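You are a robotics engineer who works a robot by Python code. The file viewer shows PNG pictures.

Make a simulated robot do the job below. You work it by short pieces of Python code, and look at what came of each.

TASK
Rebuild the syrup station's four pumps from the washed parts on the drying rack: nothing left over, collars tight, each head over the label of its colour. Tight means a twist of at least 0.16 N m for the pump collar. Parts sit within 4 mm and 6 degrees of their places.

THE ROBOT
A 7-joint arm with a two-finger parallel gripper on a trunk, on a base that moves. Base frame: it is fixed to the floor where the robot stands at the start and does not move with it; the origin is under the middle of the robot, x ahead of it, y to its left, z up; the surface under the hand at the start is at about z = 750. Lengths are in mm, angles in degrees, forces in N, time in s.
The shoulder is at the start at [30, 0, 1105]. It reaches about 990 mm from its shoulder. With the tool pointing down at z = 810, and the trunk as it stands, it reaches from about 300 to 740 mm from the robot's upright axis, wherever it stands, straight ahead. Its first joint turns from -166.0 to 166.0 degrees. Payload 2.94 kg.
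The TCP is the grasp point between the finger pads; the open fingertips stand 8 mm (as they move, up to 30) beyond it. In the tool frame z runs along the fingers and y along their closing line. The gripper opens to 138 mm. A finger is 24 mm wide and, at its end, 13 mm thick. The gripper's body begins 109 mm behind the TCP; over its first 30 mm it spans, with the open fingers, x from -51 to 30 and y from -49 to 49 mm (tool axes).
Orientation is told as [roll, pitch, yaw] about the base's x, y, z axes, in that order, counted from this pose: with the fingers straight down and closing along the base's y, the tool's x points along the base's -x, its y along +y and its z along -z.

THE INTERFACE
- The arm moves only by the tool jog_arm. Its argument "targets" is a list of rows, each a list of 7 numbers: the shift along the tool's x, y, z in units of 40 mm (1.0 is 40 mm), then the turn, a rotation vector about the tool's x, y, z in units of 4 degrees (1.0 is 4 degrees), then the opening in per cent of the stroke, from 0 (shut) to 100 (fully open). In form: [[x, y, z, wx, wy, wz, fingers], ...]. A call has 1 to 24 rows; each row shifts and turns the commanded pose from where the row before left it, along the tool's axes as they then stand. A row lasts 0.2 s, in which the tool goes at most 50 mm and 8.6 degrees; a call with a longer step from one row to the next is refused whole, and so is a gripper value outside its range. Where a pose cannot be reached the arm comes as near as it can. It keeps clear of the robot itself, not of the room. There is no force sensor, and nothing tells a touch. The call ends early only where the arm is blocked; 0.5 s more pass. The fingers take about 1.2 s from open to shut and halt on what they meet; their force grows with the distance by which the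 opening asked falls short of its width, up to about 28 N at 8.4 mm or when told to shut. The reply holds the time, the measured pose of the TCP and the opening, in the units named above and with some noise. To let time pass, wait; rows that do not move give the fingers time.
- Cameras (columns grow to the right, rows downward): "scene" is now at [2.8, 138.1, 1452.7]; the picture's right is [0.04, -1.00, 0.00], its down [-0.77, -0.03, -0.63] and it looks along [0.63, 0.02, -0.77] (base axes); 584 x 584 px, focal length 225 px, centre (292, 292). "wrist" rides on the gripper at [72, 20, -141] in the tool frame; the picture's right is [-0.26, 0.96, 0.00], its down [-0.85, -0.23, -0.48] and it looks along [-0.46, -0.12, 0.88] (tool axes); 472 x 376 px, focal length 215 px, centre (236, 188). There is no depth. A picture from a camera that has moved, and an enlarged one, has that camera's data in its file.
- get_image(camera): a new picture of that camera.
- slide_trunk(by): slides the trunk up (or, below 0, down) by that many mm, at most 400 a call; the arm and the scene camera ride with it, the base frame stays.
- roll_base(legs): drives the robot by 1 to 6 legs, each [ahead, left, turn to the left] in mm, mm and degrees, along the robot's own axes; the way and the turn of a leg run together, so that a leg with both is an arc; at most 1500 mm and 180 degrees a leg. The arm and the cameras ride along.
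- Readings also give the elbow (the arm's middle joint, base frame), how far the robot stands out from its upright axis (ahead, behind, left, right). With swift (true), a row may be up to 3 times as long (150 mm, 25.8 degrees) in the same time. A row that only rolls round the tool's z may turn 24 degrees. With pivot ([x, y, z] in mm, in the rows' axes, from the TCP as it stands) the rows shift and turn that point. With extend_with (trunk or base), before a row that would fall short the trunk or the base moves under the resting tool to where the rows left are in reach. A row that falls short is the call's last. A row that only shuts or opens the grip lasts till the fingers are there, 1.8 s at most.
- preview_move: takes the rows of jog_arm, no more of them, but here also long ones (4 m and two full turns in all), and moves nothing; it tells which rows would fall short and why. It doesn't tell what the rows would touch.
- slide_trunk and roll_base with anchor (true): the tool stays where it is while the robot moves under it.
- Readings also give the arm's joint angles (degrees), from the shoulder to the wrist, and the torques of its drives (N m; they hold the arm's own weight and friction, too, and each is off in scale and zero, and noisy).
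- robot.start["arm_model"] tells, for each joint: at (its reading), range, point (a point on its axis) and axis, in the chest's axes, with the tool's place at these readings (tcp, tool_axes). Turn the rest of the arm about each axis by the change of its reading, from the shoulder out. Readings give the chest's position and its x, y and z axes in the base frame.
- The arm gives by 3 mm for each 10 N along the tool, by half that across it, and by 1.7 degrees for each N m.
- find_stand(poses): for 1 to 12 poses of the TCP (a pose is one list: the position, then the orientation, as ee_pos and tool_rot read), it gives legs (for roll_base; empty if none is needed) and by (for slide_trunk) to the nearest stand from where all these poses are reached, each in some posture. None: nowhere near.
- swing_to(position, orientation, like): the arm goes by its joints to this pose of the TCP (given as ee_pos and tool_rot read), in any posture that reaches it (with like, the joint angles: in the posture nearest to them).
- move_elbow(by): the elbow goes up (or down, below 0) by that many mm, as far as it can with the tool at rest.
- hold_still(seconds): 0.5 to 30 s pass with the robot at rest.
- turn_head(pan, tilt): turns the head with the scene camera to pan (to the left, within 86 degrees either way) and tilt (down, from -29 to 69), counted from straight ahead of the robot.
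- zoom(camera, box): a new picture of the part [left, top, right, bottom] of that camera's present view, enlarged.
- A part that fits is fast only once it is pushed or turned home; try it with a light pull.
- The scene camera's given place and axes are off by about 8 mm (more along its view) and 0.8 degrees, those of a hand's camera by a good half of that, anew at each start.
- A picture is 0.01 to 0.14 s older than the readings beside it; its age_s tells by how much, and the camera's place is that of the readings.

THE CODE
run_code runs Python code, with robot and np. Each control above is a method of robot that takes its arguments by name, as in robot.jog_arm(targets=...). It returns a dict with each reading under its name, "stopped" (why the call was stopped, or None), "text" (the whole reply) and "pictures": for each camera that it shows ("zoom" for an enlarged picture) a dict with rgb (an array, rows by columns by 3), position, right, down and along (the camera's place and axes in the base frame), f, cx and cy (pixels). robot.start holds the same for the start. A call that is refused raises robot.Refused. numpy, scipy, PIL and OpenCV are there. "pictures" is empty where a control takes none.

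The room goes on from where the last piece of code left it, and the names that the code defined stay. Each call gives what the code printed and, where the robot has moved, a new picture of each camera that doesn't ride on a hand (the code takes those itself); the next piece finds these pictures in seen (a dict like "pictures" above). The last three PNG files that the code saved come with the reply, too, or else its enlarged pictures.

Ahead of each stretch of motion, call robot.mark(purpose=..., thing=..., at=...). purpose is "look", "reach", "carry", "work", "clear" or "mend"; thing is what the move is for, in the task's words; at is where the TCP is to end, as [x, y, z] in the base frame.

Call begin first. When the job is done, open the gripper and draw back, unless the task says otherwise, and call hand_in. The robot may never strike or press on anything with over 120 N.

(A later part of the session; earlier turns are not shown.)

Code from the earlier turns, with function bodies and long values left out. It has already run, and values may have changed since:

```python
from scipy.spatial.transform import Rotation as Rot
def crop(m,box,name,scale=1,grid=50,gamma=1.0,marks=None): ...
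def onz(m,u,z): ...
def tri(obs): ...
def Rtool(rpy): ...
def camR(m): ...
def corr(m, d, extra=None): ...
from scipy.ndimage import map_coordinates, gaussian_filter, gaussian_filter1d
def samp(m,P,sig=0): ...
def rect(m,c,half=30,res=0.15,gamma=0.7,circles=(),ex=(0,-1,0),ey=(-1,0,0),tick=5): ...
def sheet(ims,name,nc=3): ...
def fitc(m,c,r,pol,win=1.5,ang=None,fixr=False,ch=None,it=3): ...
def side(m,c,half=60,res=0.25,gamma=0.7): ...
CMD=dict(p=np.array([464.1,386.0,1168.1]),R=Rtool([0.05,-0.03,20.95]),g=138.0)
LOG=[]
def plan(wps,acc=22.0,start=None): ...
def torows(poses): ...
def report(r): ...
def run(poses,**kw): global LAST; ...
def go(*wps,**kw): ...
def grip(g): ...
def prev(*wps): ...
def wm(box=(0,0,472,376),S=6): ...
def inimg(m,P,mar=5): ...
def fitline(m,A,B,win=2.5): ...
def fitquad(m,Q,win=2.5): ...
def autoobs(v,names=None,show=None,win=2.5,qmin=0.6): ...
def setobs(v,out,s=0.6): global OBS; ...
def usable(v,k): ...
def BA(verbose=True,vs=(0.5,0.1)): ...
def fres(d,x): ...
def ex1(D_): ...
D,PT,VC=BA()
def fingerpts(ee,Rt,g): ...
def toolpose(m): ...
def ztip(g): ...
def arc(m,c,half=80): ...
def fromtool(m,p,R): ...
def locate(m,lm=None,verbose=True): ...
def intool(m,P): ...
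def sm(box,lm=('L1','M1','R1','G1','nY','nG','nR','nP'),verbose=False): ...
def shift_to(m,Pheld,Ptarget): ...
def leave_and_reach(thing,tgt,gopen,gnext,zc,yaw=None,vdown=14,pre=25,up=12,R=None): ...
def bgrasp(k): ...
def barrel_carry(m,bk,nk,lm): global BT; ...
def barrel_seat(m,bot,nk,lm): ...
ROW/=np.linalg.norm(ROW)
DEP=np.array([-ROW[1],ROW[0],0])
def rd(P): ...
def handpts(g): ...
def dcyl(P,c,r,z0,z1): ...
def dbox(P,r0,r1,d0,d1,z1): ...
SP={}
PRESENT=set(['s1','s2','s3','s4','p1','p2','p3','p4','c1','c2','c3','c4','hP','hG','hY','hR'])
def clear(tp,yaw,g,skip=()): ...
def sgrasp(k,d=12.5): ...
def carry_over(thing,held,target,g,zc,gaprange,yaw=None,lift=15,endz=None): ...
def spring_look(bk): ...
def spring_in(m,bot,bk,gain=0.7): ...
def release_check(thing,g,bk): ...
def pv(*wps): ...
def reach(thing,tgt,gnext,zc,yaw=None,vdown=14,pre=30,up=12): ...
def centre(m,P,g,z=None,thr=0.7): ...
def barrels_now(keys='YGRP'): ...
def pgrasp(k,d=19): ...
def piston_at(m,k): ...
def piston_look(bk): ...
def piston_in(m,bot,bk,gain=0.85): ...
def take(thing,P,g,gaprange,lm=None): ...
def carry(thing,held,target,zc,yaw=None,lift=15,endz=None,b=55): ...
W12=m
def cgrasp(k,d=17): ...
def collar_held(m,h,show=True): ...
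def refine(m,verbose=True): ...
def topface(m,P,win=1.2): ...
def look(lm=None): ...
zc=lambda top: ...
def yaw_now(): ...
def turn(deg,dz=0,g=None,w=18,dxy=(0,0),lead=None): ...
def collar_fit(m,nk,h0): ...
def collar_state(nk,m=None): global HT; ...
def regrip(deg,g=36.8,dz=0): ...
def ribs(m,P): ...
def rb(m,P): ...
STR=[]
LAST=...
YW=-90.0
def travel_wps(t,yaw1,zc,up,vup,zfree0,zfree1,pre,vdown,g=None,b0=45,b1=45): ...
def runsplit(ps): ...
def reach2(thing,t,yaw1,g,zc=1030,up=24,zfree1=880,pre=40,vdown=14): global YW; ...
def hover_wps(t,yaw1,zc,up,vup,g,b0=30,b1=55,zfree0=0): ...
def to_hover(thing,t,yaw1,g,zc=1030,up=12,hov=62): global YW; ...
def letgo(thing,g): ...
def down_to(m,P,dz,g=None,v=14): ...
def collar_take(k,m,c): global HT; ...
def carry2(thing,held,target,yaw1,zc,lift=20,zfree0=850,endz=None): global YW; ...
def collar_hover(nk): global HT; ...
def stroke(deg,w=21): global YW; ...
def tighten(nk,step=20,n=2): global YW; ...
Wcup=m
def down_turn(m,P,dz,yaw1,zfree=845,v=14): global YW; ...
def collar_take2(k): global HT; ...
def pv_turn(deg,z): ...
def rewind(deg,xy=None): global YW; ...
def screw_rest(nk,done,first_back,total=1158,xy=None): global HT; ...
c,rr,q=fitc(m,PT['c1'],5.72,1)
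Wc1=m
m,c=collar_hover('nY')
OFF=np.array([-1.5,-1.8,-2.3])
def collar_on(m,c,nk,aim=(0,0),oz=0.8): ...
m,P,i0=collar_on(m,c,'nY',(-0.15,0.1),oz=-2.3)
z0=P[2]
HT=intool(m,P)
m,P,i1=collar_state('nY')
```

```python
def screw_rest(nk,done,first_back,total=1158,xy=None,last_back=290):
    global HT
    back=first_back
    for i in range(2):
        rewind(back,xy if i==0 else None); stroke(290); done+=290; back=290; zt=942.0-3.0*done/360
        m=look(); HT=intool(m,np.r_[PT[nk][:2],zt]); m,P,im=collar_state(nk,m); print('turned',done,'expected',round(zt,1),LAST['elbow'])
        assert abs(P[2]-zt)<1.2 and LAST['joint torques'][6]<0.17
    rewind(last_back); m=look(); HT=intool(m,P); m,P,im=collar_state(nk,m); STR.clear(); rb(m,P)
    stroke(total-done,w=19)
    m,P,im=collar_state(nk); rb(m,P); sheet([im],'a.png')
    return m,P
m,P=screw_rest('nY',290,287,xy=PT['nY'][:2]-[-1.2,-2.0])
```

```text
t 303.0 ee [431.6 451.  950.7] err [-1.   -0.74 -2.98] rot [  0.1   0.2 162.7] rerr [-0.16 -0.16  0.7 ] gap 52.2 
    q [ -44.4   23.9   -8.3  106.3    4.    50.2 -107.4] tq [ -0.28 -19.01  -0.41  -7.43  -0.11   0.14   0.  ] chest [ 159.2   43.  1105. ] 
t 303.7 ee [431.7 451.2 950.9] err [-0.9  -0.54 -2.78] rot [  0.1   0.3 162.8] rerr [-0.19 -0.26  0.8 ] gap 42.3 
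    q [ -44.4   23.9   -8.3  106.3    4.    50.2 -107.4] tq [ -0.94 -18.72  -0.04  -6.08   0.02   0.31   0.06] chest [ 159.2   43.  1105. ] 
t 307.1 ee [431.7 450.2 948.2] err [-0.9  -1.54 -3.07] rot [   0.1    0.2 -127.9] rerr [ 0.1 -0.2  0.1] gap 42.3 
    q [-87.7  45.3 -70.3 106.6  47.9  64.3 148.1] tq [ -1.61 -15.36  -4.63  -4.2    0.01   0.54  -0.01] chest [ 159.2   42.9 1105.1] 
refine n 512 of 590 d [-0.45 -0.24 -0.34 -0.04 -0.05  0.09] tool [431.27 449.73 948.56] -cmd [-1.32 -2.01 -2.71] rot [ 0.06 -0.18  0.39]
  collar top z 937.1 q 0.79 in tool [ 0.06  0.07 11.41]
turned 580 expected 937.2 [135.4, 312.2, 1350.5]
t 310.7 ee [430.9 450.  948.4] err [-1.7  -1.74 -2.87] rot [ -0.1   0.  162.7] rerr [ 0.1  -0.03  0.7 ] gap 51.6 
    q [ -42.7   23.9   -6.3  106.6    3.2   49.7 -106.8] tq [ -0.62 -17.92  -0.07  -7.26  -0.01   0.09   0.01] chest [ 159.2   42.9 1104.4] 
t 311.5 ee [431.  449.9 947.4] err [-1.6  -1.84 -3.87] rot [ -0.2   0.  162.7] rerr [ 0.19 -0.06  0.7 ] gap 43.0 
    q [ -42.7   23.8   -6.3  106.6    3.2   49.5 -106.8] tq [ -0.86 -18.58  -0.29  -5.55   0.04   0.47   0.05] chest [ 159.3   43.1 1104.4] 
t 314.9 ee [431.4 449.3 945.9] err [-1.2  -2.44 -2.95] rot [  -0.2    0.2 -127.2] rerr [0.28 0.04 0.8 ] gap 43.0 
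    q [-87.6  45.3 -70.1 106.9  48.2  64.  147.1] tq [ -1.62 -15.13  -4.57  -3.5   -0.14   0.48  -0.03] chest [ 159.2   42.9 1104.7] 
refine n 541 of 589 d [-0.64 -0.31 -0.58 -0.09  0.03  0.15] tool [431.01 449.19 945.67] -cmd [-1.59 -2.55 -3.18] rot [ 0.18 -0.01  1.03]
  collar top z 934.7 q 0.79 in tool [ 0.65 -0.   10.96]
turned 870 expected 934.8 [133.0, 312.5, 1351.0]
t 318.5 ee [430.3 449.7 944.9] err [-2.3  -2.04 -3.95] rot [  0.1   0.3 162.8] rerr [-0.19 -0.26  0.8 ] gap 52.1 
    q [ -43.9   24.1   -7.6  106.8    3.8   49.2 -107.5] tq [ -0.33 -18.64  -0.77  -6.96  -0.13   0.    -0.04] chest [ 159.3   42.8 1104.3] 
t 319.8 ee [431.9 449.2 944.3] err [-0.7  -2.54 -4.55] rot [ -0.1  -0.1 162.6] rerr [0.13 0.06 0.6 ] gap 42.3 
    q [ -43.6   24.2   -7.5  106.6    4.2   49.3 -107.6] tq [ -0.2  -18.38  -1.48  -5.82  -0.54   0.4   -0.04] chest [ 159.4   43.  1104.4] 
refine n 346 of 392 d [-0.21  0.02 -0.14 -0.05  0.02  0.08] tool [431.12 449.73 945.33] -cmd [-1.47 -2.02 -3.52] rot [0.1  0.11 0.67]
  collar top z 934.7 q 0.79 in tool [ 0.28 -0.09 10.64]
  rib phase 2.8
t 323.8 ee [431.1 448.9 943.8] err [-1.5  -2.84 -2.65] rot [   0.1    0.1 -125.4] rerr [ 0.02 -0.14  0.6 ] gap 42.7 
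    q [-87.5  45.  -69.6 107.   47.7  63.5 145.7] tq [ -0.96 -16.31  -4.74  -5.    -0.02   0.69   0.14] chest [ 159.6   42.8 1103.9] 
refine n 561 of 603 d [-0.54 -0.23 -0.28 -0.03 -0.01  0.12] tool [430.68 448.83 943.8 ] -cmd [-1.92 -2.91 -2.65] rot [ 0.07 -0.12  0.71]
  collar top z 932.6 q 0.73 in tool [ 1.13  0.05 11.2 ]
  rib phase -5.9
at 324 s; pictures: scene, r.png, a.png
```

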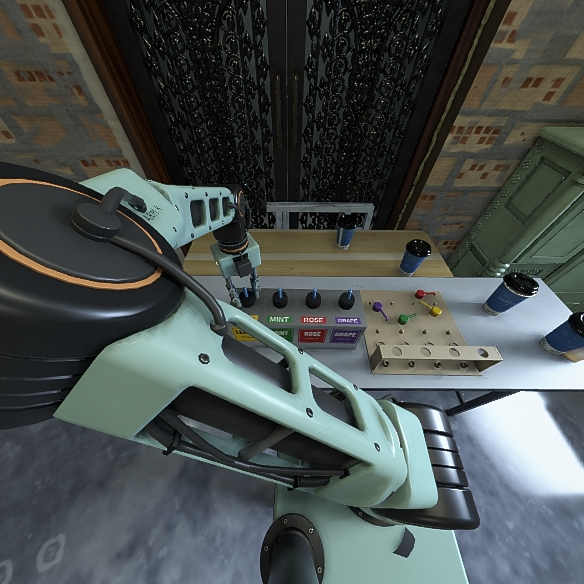

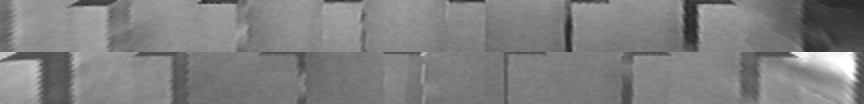

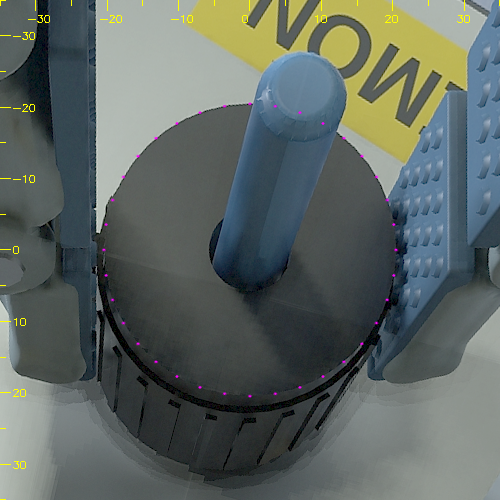

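```python
m,P=tighten('nY',12,1)
r=robot.hold_still(seconds=0.5); LAST=r; report(r)
```

```text
t 324.9 ee [430.1 449.  943.4] err [-2.5  -2.74 -3.  ] rot [   0.1    0.2 -137.3] rerr [ 0.06 -0.22  0.7 ] gap 41.2 
    q [-88.5  46.8 -71.6 107.   49.5  64.9 156.4] tq [ -0.4  -16.65  -5.48  -5.18   0.17  -0.01   0.01] chest [ 159.4   42.6 1104. ] 
refine n 478 of 536 d [-0.67 -0.24 -0.35 -0.04 -0.08  0.14] tool [430.02 448.67 943.94] -cmd [-2.58 -3.07 -2.46] rot [-0.08 -0.25  0.83]
  collar top z 932.7 q 0.76 in tool [ 1.71  0.11 11.24]
  rib phase 4.8
t 325.4 ee [430.1 449.  943.4] err [-2.5  -2.74 -3.  ] rot [   0.1    0.2 -137.3] rerr [ 0.06 -0.22  0.7 ] gap 41.2 
    q [-88.5  46.8 -71.6 107.   49.5  64.9 156.4] tq [ -0.68 -16.05  -5.97  -5.99   0.11  -0.01   0.04] chest [ 159.4   42.7 1103.9]
at 325 s; pictures: scene, r.png
```

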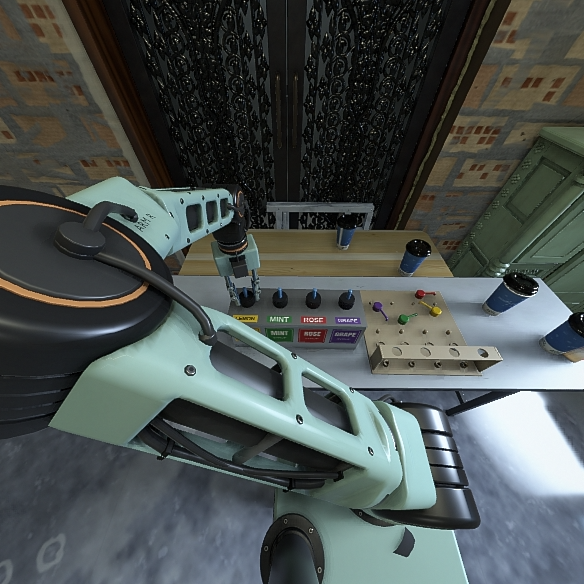

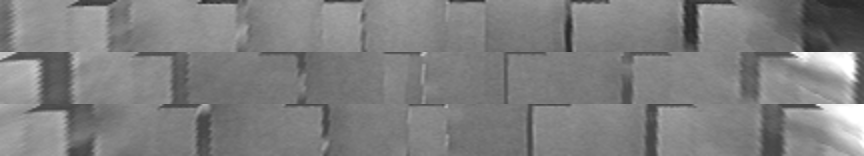

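```python
m,P=tighten('nY',5,1)
r=robot.hold_still(seconds=0.5); LAST=r; report(r)
```

```text
t 326.1 ee [431.3 450.5 943.6] err [-1.3  -1.24 -2.75] rot [   0.3    0.3 -141.7] rerr [-0.05 -0.42  1.3 ] gap 41.8 
    q [-88.8  47.5 -72.3 106.9  50.1  65.3 160.4] tq [ -1.1  -16.49  -5.82  -4.31   0.24   0.46   0.53] chest [ 159.4   42.7 1103.9] 
refine n 466 of 519 d [-0.78 -0.28 -0.53 -0.09 -0.02  0.18] tool [430.52 449.29 944.01] -cmd [-2.07 -2.45 -2.34] rot [-0.14 -0.36  1.5 ]
  collar top z 932.8 q 0.74 in tool [ 0.93  0.12 11.25]
  rib phase -1.8
t 326.6 ee [431.3 450.5 943.6] err [-1.3  -1.24 -2.75] rot [   0.3    0.3 -141.7] rerr [-0.05 -0.42  1.3 ] gap 41.8 
    q [-88.8  47.5 -72.3 106.9  50.1  65.4 160.5] tq [ -0.58 -16.42  -5.52  -4.12   0.13   0.38   0.45] chest [ 159.6   42.8 1103.9]
at 327 s; pictures: scene, r.png
```

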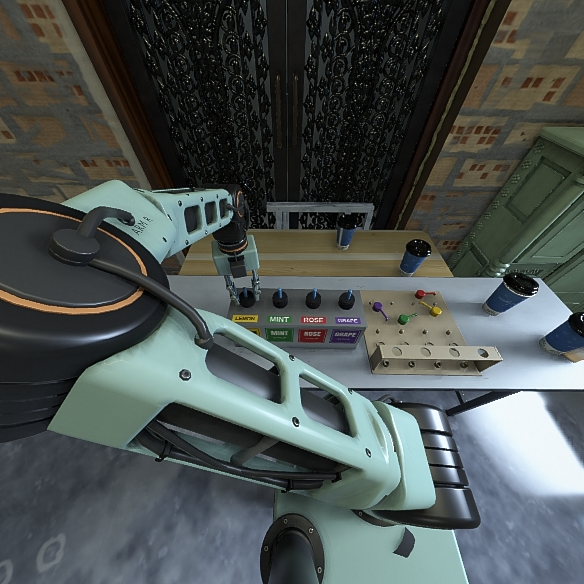

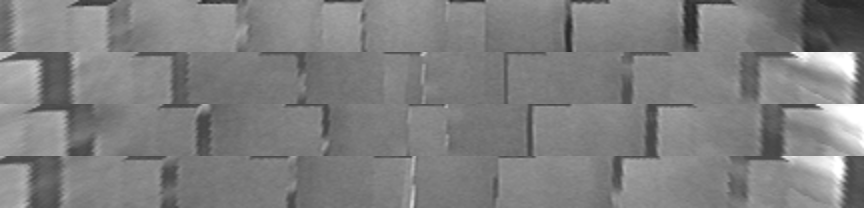

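```python
S=sm([340,225,560,380],verbose=True); SH=S
def spout_dir(m,c,a0,z,span=14,col=None):
    """direction of the spout from its two side edges"""
    best=[]
    a=np.radians(a0); d=np.array([np.cos(a),np.sin(a),0]); n=np.array([-d[1],d[0],0])
    s_=np.arange(24,46,1.0); t=np.arange(-10,10,0.05); c0=np.array([c[0],c[1],z])
    I=samp(m,c0+s_[:,None,None]*d+t[None,:,None]*n).astype(float)+1
    ch=I/I.sum(2,keepdims=True)
    ref=samp(m,np.array([[c]],float)+[[[2,2,0]]]).astype(float)[0,0]+1 if col is None else np.array(col,float); ref=ref/ref.sum()
    bg=np.median(np.concatenate([ch[:,:40],ch[:,-40:]],1).reshape(-1,3),0)
    w_=((ch-bg)@(ref-bg))/((ref-bg)@(ref-bg)); mk=w_>0.35
    o=np.array([ (t[k].min()+t[k].max())/2 if k.sum()>30 else np.nan for k in mk]); wd=np.array([np.ptp(t[k]) if k.sum()>30 else np.nan for k in mk])
    ok=np.isfinite(o)
    if ok.sum()<8: return None
    return a0+np.degrees(np.median(np.arctan2(o[ok],s_[ok]))),a0+np.degrees(np.arctan(np.polyfit(s_[ok],o[ok],1)[0])),float(np.nanmedian(wd))
ims=[]; A0={'hP':-138,'hG':-45,'hY':70,'hR':-65}
for k in A0:
    for nm,v in (('S',S),('W12',W12),('Wcup',Wcup),('Wc1',Wc1)):
        if inimg(v,PT[k],80):
            c,rr,q=fitc(v,PT[k],12.6,0,win=1.2); print(k,nm,c-PT[k],round(rr,2),round(q,2),np.round(spout_dir(v,PT[k],A0[k],773.5) or (0,),1))
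    ims.append(rect(S,PT[k],65,0.3,circles=[(PT[k],12.6)]))
sheet(ims,'a.png',4)
sheet([side(VC['S0'],PT['hR']-[0,0,10],60,0.15),side(S,PT['hY']-[0,0,10],60,0.15)],'b.png')
crop(S,[0,0,1320,930],'c.png',1.0,gamma=0.8)
```

```text
scene [0. 0. 0. 0. 0. 0.] 0
hP S [ 0.8  -0.26  0.  ] 12.73 0.66 [-135.8 -136.     8.3]
hP W12 [ 0.38 -0.36  0.  ] 13.14 0.64 [-136.9 -136.     8. ]
hP Wcup [ 0.06 -0.08  0.  ] 12.76 0.81 [-136.3 -136.1    7.1]
hP Wc1 [-0.1  -0.83  0.  ] 12.7 0.76 [-135.7 -136.1    7. ]
hG S [ 0.77 -0.39  0.  ] 12.6 0.63 [-45.5 -45.5   7.2]
hG W12 [-0.09  0.13  0.  ] 12.34 0.85 [-45.4 -45.4   6.9]
hG Wcup [-0.39  0.    0.  ] 12.33 0.82 [-45.9 -45.4   7. ]
hG Wc1 [-0.34 -0.47  0.  ] 12.38 0.85 [-46.1 -45.4   6.9]
hY S [ 0.87 -0.58  0.  ] 12.73 0.72 [67.7 68.  10.7]
hY W12 [-0.07 -0.03  0.  ] 12.64 0.65 [69.5 67.9 10.1]
hY Wcup [-0.73 -0.12  0.  ] 12.35 0.82 [69.3 67.5  7.9]
hY Wc1 [-0.87 -0.19  0.  ] 12.29 0.98 [69.9 57.9  8.9]
hR S [ 0.76 -0.53  0.  ] 12.68 0.53 [-64.5 -64.5   8.4]
hR W12 [-0.35 -0.31  0.  ] 12.89 0.6 [-65.4 -67.8   7.7]
hR Wcup [-0.49 -0.32  0.  ] 12.41 0.74 [-65.8 -64.6   6.9]
hR Wc1 [-0.62 -0.69  0.  ] 12.59 0.62 [-66.7 -65.7   7. ]
at 327 s; pictures: a.png, b.png, c.png
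```

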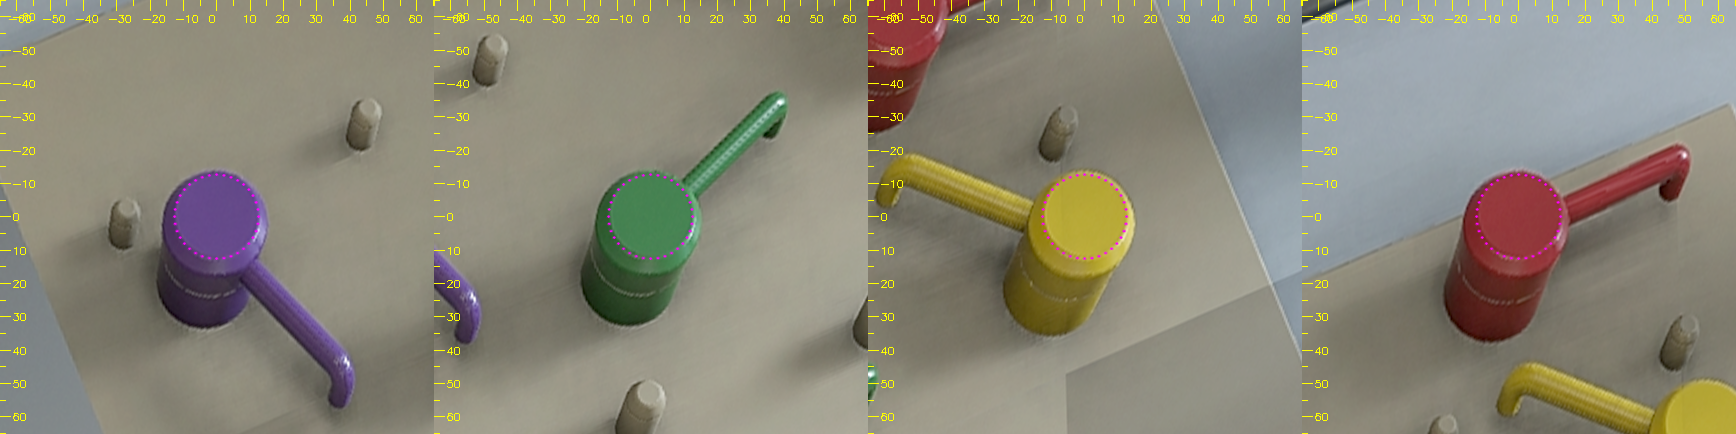

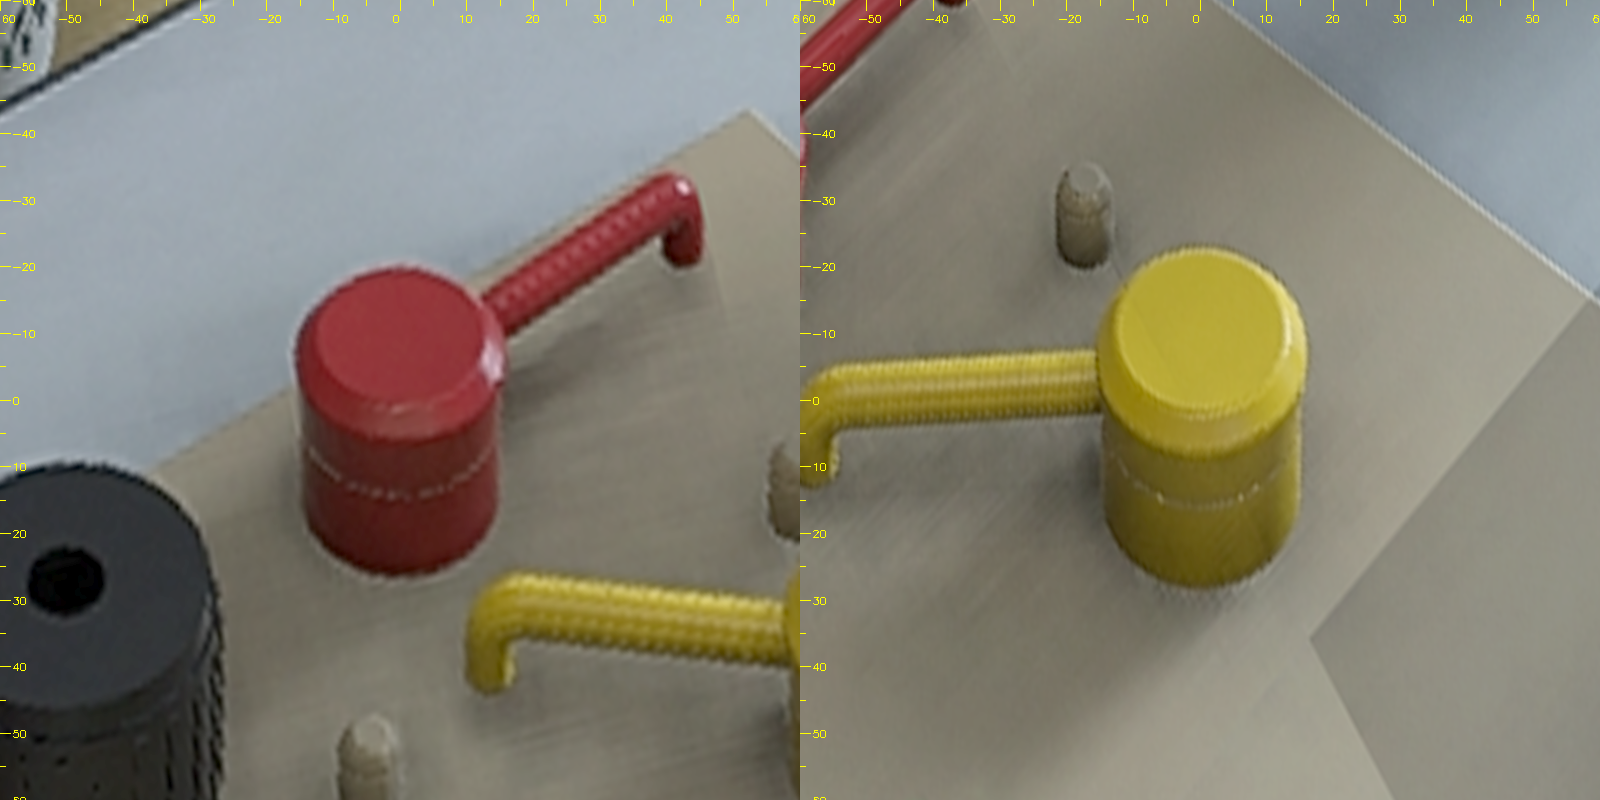

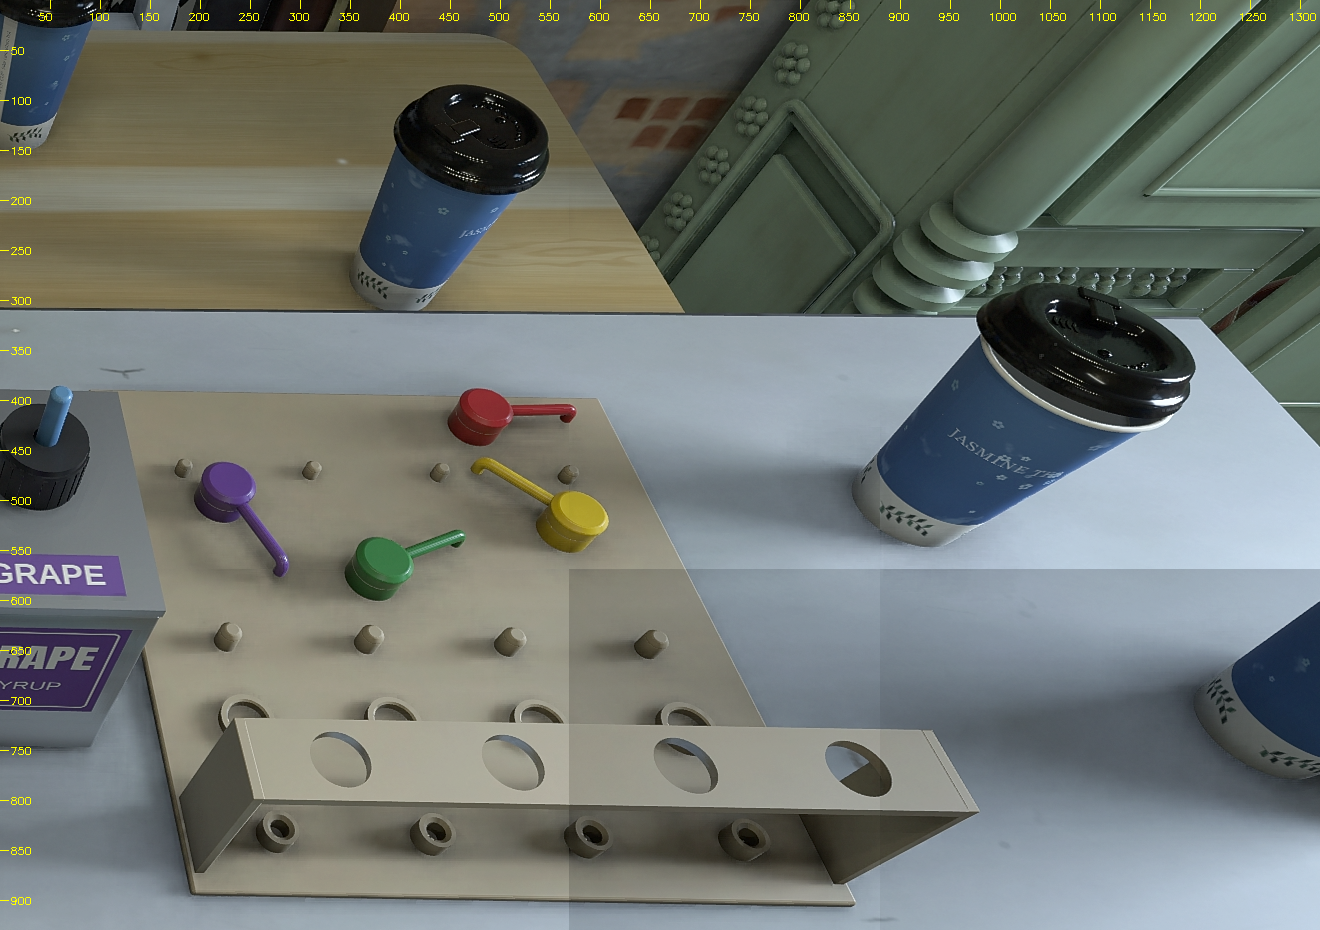

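```python
SD={'hP':-136.0,'hG':-45.4,'hY':67.8,'hR':-64.6}
for k,a in SD.items(): SP[k]=PT[k]+56*np.array([np.cos(np.radians(a)),np.sin(np.radians(a)),0])
cupA,e=tri([(SH,(475,125)),(Wcup,(1200,1650))]); cupB=onz(SH,(912,503),750); print(cupA,e,cupB,onz(SH,(1090,345),cupA[2]))
def hgrasp(k,d=17): return PT[k]+[0,0,-d+29.6]
def cupclear(tp,yaw,g):
    P=tp+handpts(g)@Rtool([0,0,yaw]).T
    return round(float(min(dcyl(P,cupA,52,700,cupA[2]+15).min(),dcyl(P,cupB,55,700,950).min())))
for k in SD:
    print(k,[(al,round((SD[k]+180+al+180)%360-180))+clear(hgrasp(k),SD[k]+180+al,42,[k])+(cupclear(hgrasp(k),SD[k]+180+al,42),) for al in(-25,-15,0,15,25)])
print('tight',[(al,clear(hgrasp('hG'),SD['hG']+180+al,29.5,['hG'])) for al in(0,15,25,30)])
```

```text
[916.52   1.41 899.25] [0.6560726485821723, 0.6560726485820397] [ 861.16 -324.87  750.  ] [ 857.5  -317.04  899.25]
hP [(-25, 19, 2.3, 'peg0', 123), (-15, 29, 6.3, 'peg0', 122), (0, 44, 12.6, 'peg0', 126), (15, 59, 13.1, 'hPspout', 136), (25, 69, 10.0, 'hPspout', 143)]
hG [(-25, 110, 10.0, 'hGspout', 146), (-15, 120, 13.1, 'hGspout', 143), (0, 135, 17.5, 'hGspout', 144), (15, 150, 13.1, 'hGspout', 127), (25, 160, 10.0, 'hGspout', 114)]
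hY [(-25, -137, 10.0, 'hYspout', 53), (-15, -127, 8.8, 'peg3', 46), (0, -112, 0.1, 'peg3', 45), (15, -97, -0.1, 'peg3', 61), (25, -87, 0.4, 'peg3', 77)]
hR [(-25, 90, 2.6, 'hYspout', 9), (-15, 100, 2.6, 'hYspout', 17), (0, 115, 0.7, 'hYspout', 25), (15, 130, 5.0, 'hYspout', 24), (25, 140, 10.0, 'hRspout', 19)]
tight [(0, (11.5, 'hGspout')), (15, (7.2, 'hGspout')), (25, (4.2, 'hGspout')), (30, (2.8, 'hGspout'))]
at 327 s; pictures: none, as the robot has not moved
```

```python
print(YW,[(y,)+clear(hgrasp('hY'),y,40,['hY']) for y in (-138,-134,-130,-126)])
letgo('pump collar',56); OFF=np.array([-0.5,-1.2,-2.6])
to_hover('yellow pump head',hgrasp('hY')-OFF,-132,41,hov=75)
m=locate(wm(),['G1']); c,rr,q=fitc(m,PT['hY'],12.4,0,win=1.5); print(c-PT['hY'],rr,q,spout_dir(m,c,SD['hY'],773.5))
crop(m,[500,300,2400,1800],'a.png',0.6,gamma=0.7)
```

```text
-143 [(-138, 8.9, 'hYspout'), (-134, 10.2, 'hYspout'), (-130, 10.2, 'peg3'), (-126, 8.1, 'peg3')]
t 327.2 ee [431.1 450.6 943.6] err [-1.5  -1.14 -2.75] rot [   0.2   -0.1 -142.2] rerr [-0.22 -0.04  0.8 ] gap 56.5 
    q [-88.7  48.3 -72.8 106.6  50.9  66.4 160.4] tq [ -0.22 -16.42  -6.26  -5.01  -0.04   0.1    0.04] chest [ 159.3   42.7 1104.3] 
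rows 23
every row is in reach
t 332.3 ee [ 749.3 -118.6  867.9] err [ 5.09  1.24 -1.9 ] rot [   0.4    0.  -131.5] rerr [-0.27 -0.3   0.5 ] gap 40.8 
    q [  8.1  58.9 -51.2  80.2  48.   63.6  85.4] tq [ -0.35 -23.31  -5.18  -5.62  -0.05   0.1   -0.01] chest [ 159.3   42.7 1104.1] 
elbow [507.0, 97.7, 1272.6]
locate [] rms -1.00 tool [ 746.74 -119.57  867.54] -cmd [ 2.53  0.27 -2.27] rot [-0.17 -0.22  0.45]
[-0.53 -0.12  0.  ] 13.423379427325441 0.3 (np.float64(71.15310110456122), np.float64(67.83558743611496), 7.200000000000102)
at 332 s; pictures: scene, a.png
```

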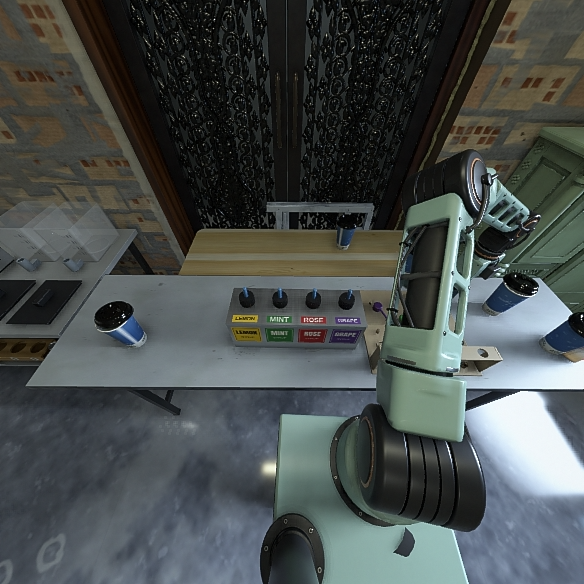

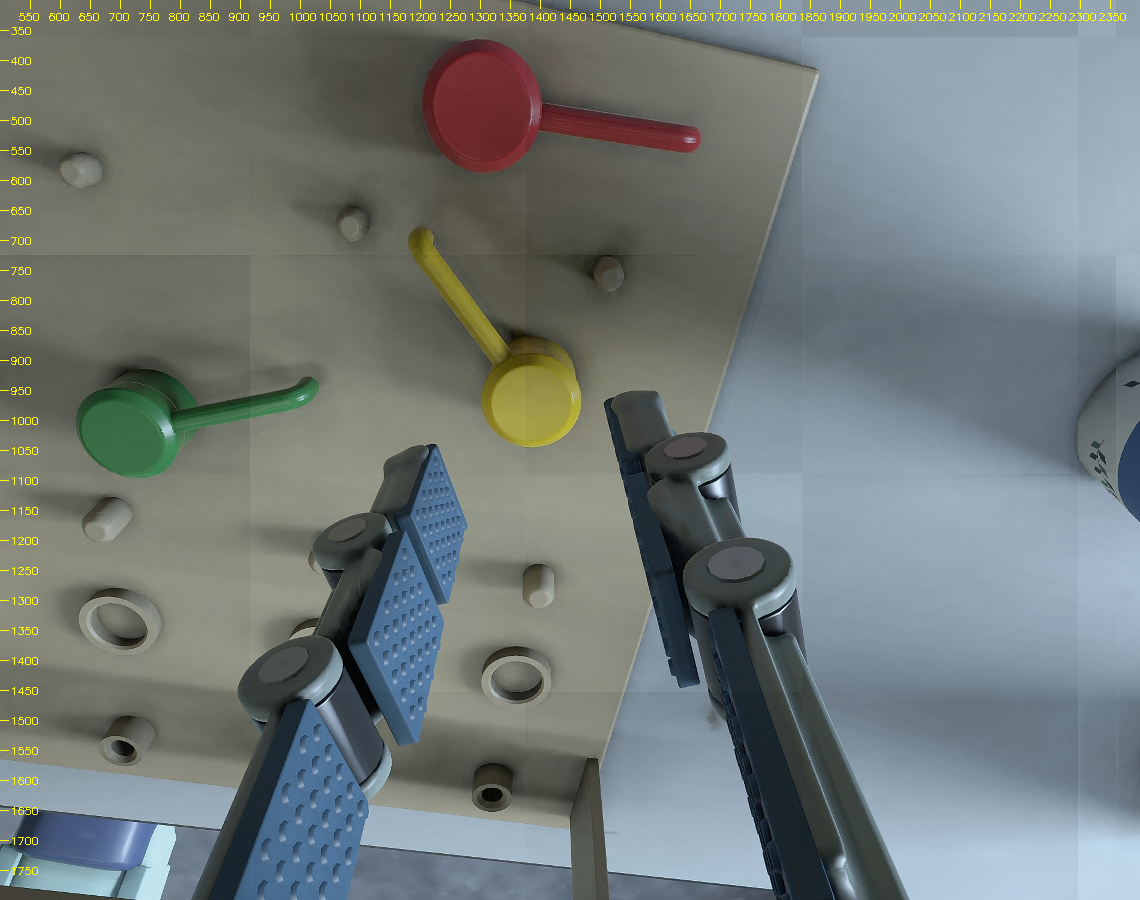

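```python
rec=[l for l in LOG if l['t']>280 and (l['gap']>50 or abs(l['tq'][6]+0.05)<0.1)]
et=np.array([l['R'].T@l['er'] for l in rec]); print(len(rec),et.mean(0),et.std(0))
dR=Rot.from_rotvec(np.radians(et.mean(0))).as_matrix()
raw=wm(); p1,R1=toolpose(corr(raw,D['wrist'])); print(p1,raw['ee'])
CMD['R']=CMD['R']@dR; CMD['p']=(p1+raw['ee'])/2; YW=yaw_now(); OFF=np.zeros(3); OFFS=np.zeros(3); print(YW,CMD['p'])
def head_top(m,P,win=1.8):
    """top of a head: its flat face and, on the far side, the outline of its rim"""
    P=np.array(P,float)
    c,rr,q=fitc(m,P,12.4,0,win=win,ang=arc(m,P,100),fixr=True)
    c2,r2,q2=fitc(m,P-[0,0,3.0],15.35,0,win=win,ang=arc(m,P,95)+180,fixr=True)
    print('face',c-P,round(q,2),'rim',c2-P+[0,0,3.0],round(q2,2)); return c,q,c2+[0,0,3.0],q2
m=locate(wm(),['G1']); P=PT['hY']+[-0.3,0,0]; c,q,c2,q2=head_top(m,P)
ims=[rect(m,c,25,0.1,circles=[(c,12.4)]),rect(m,c-[0,0,3],25,0.1,circles=[(c,15.35)])]
for k in('hR','hG'):
    cc,q,cc2,q2=head_top(m,PT[k]); ims.append(rect(m,cc,25,0.1,circles=[(cc,12.4)]))
sheet(ims,'a.png',4)
```

```text
16 [-0.1   0.09 -0.51] [0.17 0.12 0.24]
[ 750.25 -117.58  867.84] [ 749.3 -118.6  867.9]
-131.48749522243 [ 749.77 -118.09  867.87]
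locate [] rms -1.00 tool [ 749.77 -118.09  867.87] -cmd [ 0. -0.  0.] rot [-0.17 -0.12  0.04]
face [ 0.07 -0.19  0.  ] 0.62 rim [-0.84 -0.94  0.  ] 0.71
face [-0.07 -1.14  0.  ] 0.58 rim [-0.93 -0.17  0.  ] 0.65
face [-0.37 -0.09  0.  ] 0.75 rim [-0.82 -0.07  0.  ] 0.69
at 332 s; pictures: a.png
```

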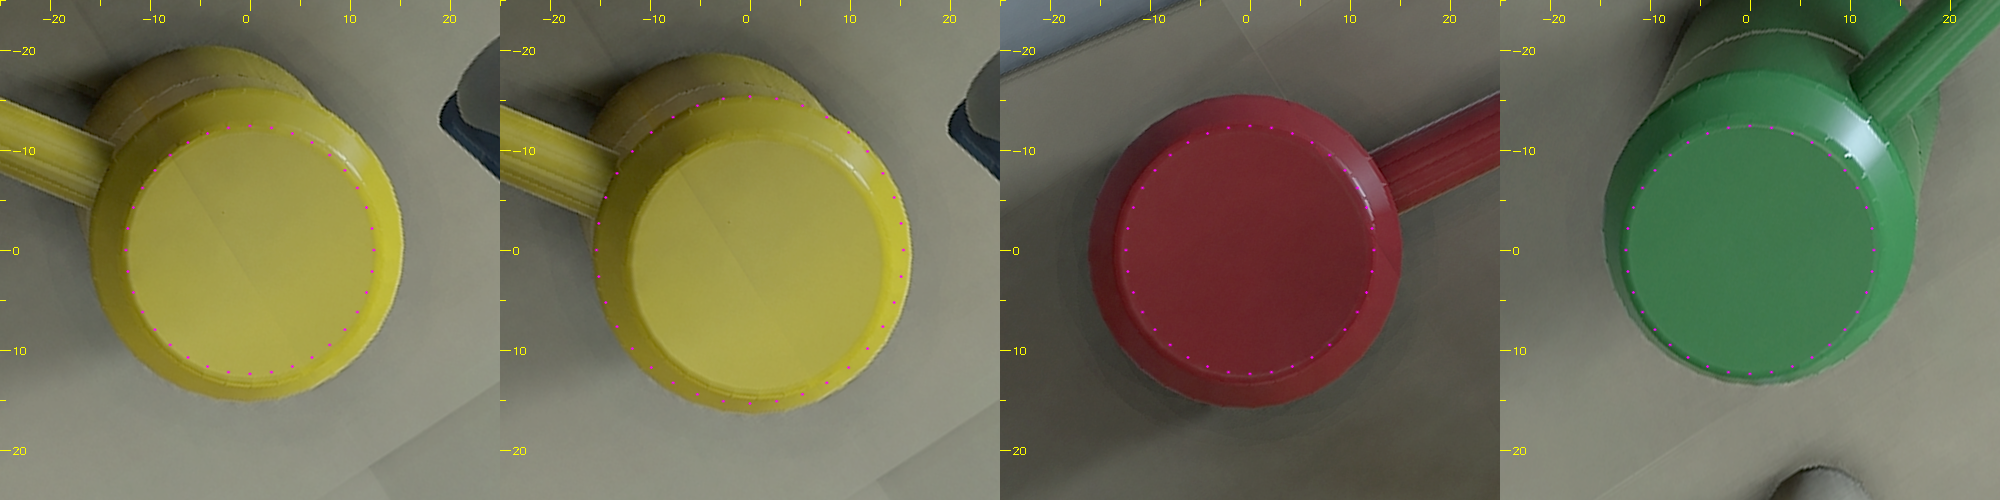

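```python
def stems(S,keys='YGRP'):
    ims=[]
    for k in keys:
        P=PT['n'+k]+[0,0,52.3]
        c,rr,q=fitc(S,P,3.5,0,win=1.5,ang=arc(S,P,80)+180,fixr=True); print(k,c-P,round(q,2)); ims.append(rect(S,P,10,0.05,circles=[(P,3.2)]))
    return ims
Sx=sm([222,270,370,330],verbose=True); ims=stems(Sx)
def head_top(m,P,win=1.8):
    P=np.array(P,float)
    c,rr,q=fitc(m,P,12.4,0,win=win,ang=arc(m,P,110),fixr=True)
    c2,r2,q2=fitc(m,P-[0,0,2.2],15.7,0,win=win,ang=arc(m,P,95)+180,fixr=True); c2=c2+[0,0,2.2]
    print('face',c-P,round(q,2),'rim',c2-P,round(q2,2)); return c,q,c2,q2
robot.mark(purpose='reach',thing='yellow pump head',at=[float(a) for a in c+[0,0,12.6]])
down_to(m,(c+[-0.15,-0.1,0]),12.6)
r=grip(20)
m=locate(wm(),['G1']); P=np.array([m['tp'][0],m['tp'][1],779.6]); c,q,c2,q2=head_top(m,P); print(intool(m,c),intool(m,c2),spout_dir(m,c,SD['hY'],773.5))
ims.append(rect(m,c,20,0.1,circles=[(c,12.4)])); ims.append(rect(m,c-[0,0,2.2],20,0.1,circles=[(c2,15.7)]))
sheet(ims,'a.png',4); crop(m,[1000,600,1900,1400],'b.png',1.0,gamma=0.7)
```

```text
scene [ 0.02  0.04 -0.68  0.    0.   -0.  ] 16
Y [-0.44  0.59  0.  ] 0.72
G [-0.2  1.   0. ] 0.84
R [-0.02  0.92  0.  ] 0.84
P [-0.5  -0.24  0.  ] 0.79
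t 333.8 ee [ 743.7 -120.5  791.8] err [ 0.37  0.83 -0.4 ] rot [   0.3    0.  -131.5] rerr [-0.2  -0.09 -0.01] gap 40.8 
    q [  9.7  65.1 -47.9  81.4  53.   57.2  82.2] tq [ -0.72 -24.83  -5.71  -4.44  -0.07  -0.02  -0.09] chest [ 159.4   42.7 1104.2] 
t 334.5 ee [ 743.6 -120.5  791.8] err [ 0.27  0.83 -0.4 ] rot [   0.3    0.  -131.5] rerr [-0.2  -0.09 -0.01] gap 30.9 
    q [  9.7  65.1 -47.9  81.4  53.   57.2  82.2] tq [ -0.54 -24.63  -5.53  -4.7   -0.08   0.08  -0.05] chest [ 159.4   42.7 1104.2] 
locate [] rms -1.00 tool [ 743.47 -121.01  791.92] -cmd [ 0.14  0.31 -0.28] rot [-0.15 -0.04  0.07]
face [-0.07 -0.86  0.  ] 0.54 rim [-0.29 -0.72  0.  ] 0.77
[-0.69  0.47 12.32] [-0.73  0.21 12.32] (np.float64(65.56990161621425), np.float64(74.81748234150216), 12.050000000000171)
at 335 s; pictures: scene, a.png, b.png
```

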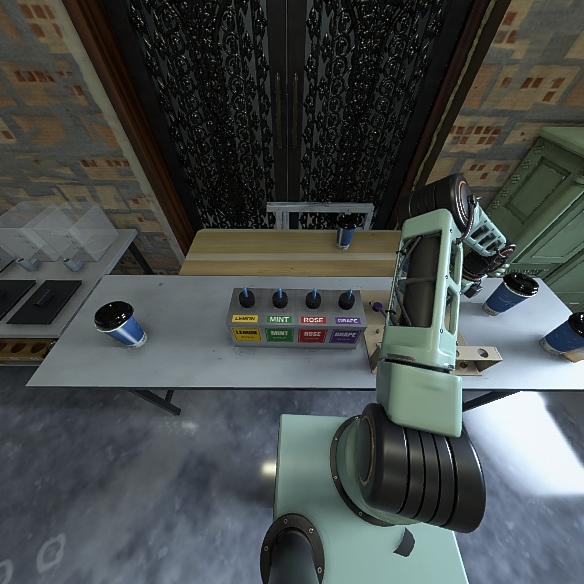

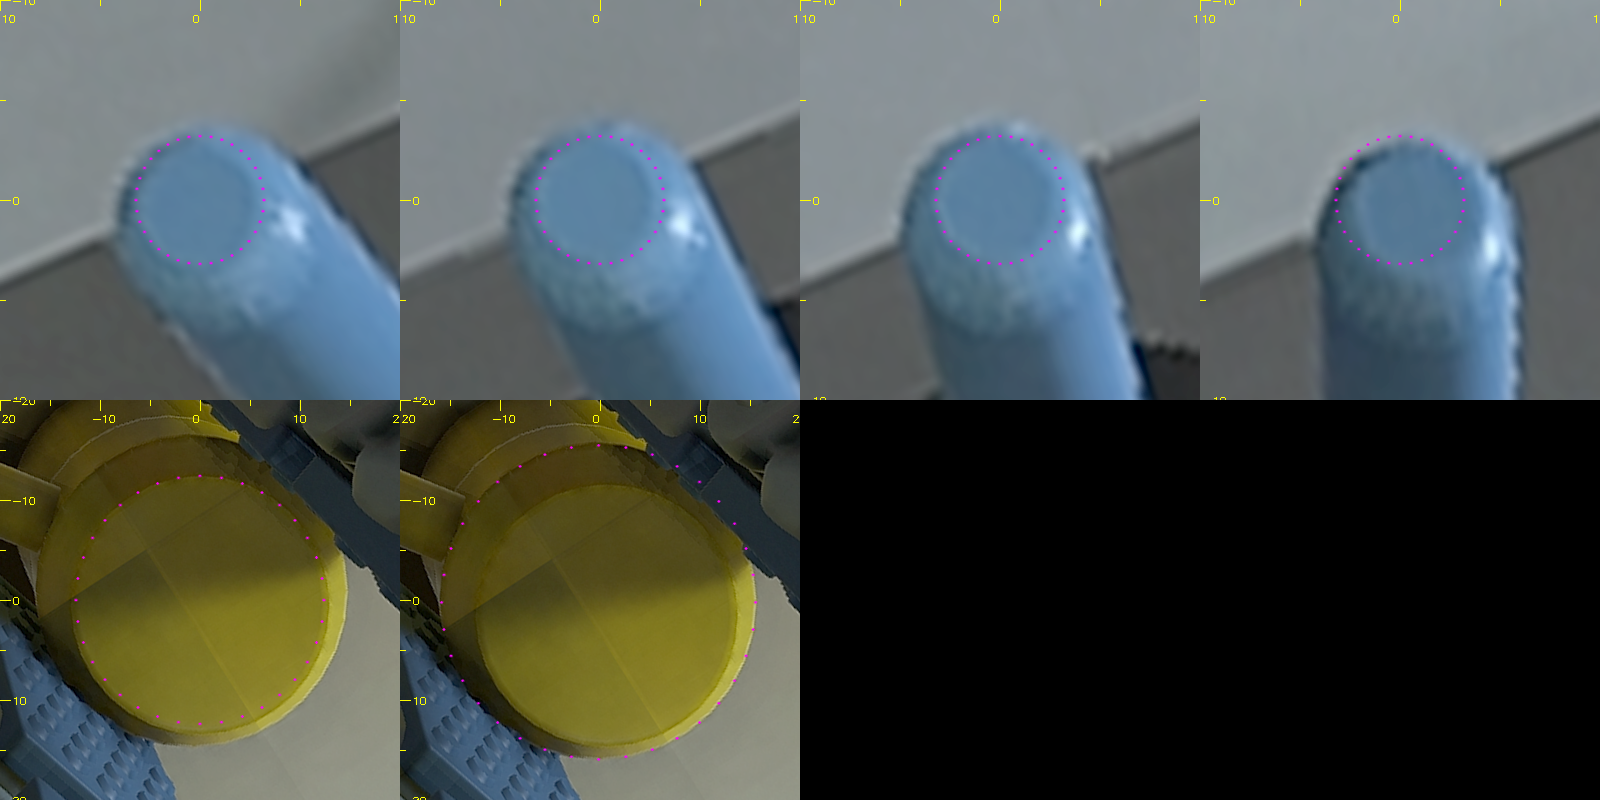

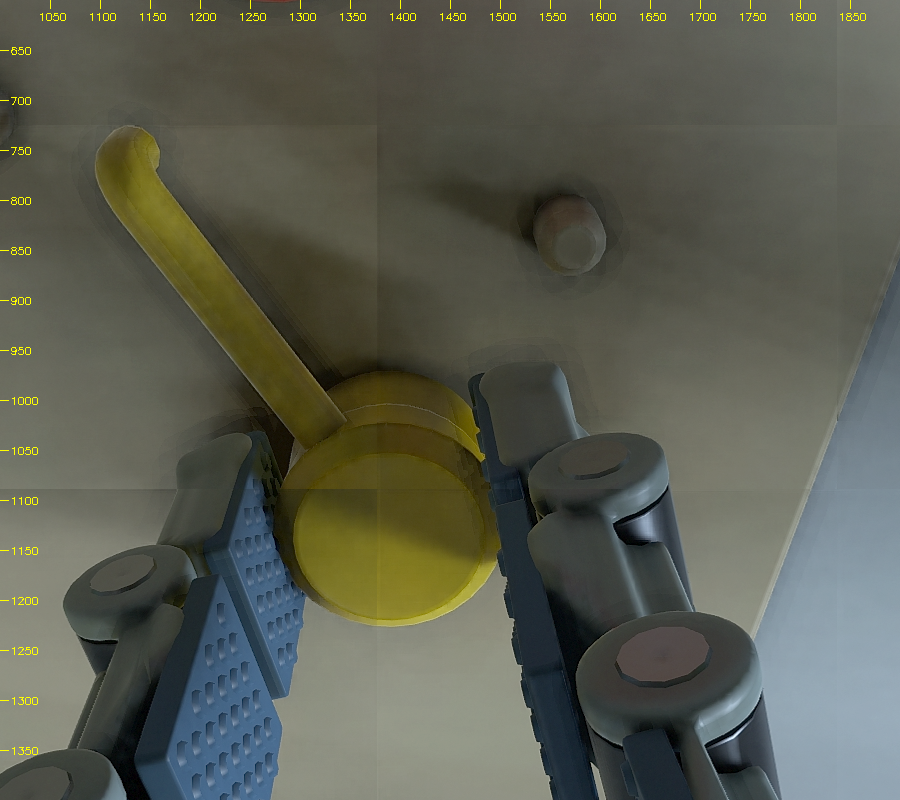

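```python
HH=25.4; STOP=967.3; SPT=22.24-180
STEM={'Y':PT['nY']+[0,0.05,52.25],'G':PT['nG']+[0,0.1,52.25],'R':PT['nR']+[0.1,0,52.25],'P':PT['nP']+[-0.4,-0.5,52.25]}
HT=np.array([-0.85,0.2,12.3]); PRESENT.discard('hY')
def spout_edges(m,c,a0,z):
    """direction of the spout from its two outlines"""
    a=np.radians(a0); d=np.array([np.cos(a),np.sin(a),0]); n=np.array([-d[1],d[0],0]); c0=np.array([c[0],c[1],z])
    s_=np.arange(24,45,1.0); t=np.arange(-8,8,0.04)
    I=samp(m,c0+s_[:,None,None]*d+t[None,:,None]*n).astype(float); g=np.linalg.norm(gaussian_filter1d(I,4,axis=1,order=1),axis=2)
    best=(0,0,0)
    for da in np.arange(-6,6.01,0.1):
        for hw in np.arange(3.2,4.4,0.08):
            o=s_*np.tan(np.radians(da)); i1=np.clip(((o-hw+8)/0.04).astype(int),0,len(t)-1); i2=np.clip(((o+hw+8)/0.04).astype(int),0,len(t)-1); k=np.arange(len(s_))
            sc=np.sqrt(g[k,i1].mean()*g[k,i2].mean())
            if sc>best[0]: best=(sc,da,hw)
    return a0+best[1],best[2]
def head_hover(k):
    global HT
    m=look(); P=m['tp']+m['tR']@HT; c,q,c2,q2=head_top(m,P,1.2)
    a,hw=spout_edges(m,c2,SPT,P[2]-6.1); print('top-stem',P-STEM[k],'rim',c2-STEM[k],'spout err %.1f hw %.1f'%(a-SPT,hw))
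    S=sm([222,230,380,330])
    sheet([rect(m,P,22,0.08,gamma=0.6,circles=[(P,13.0)]),rect(m,P-[0,0,HH],22,0.08,gamma=0.6,circles=[(P,14.5)]),side(S,STEM[k],55,0.2,gamma=0.6),rect(m,P-[0,0,6.1],66,0.24,gamma=0.6,ex=ROW,ey=-DEP),rect(S,P-[0,0,HH],22,0.08,gamma=0.6,circles=[(P,14.5)])],'a.png',3)
    return m,P,c2,a
yaw1=YW+(SPT+360-SD['hY']); print(yaw1)
OFFS=np.array([-0.8,-0.5,0])
carry2('yellow pump head',HT,STEM['Y']+[0,0,HH+5],yaw1,1048,zfree0=830,endz=992)
m,P,c2,a=head_hover('Y')
```

```text
2.952504777569999
rows 25
every row is in reach
t 339.8 ee [ 429.8  448.7 1019.4] err [-1.56 -1.35 -0.88] rot [0.1 0.4 2.9] rerr [ 0.08  0.4  -0.05] gap 30.9 
    q [-61.3  20.1 -29.5 101.9  11.6  61.2  45.8] tq [ -1.1  -16.99  -1.43  -7.55  -0.11  -0.04   0.  ] chest [ 159.5   42.7 1104.1] 
t 340.4 ee [ 429.7  448.5 1010.6] err [-1.66 -1.55  0.59] rot [0.  0.4 2.9] rerr [-0.02  0.4  -0.05] gap 30.9 
    q [-61.2  20.8 -29.2 102.6  11.9  59.8  45.6] tq [ -0.75 -17.33  -1.13  -7.15   0.    -0.04  -0.01] chest [ 159.4   42.7 1104.1] 
elbow [222.6, 204.8, 1429.7]
refine n 729 of 739 d [-0.07 -0.09 -0.08  0.01 -0.04  0.  ] tool [ 428.56  448.14 1010.17] -cmd [-2.79 -1.92  0.16] rot [-0.04  0.36  0.06]
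face [-0.26  0.01  0.  ] 0.47 rim [-0.19 -0.07  0.  ] 0.8
top-stem [-2.07 -1.42 30.55] rim [-2.26 -1.5  30.55] spout err -0.3 hw 3.4
at 340 s; pictures: scene, a.png
```

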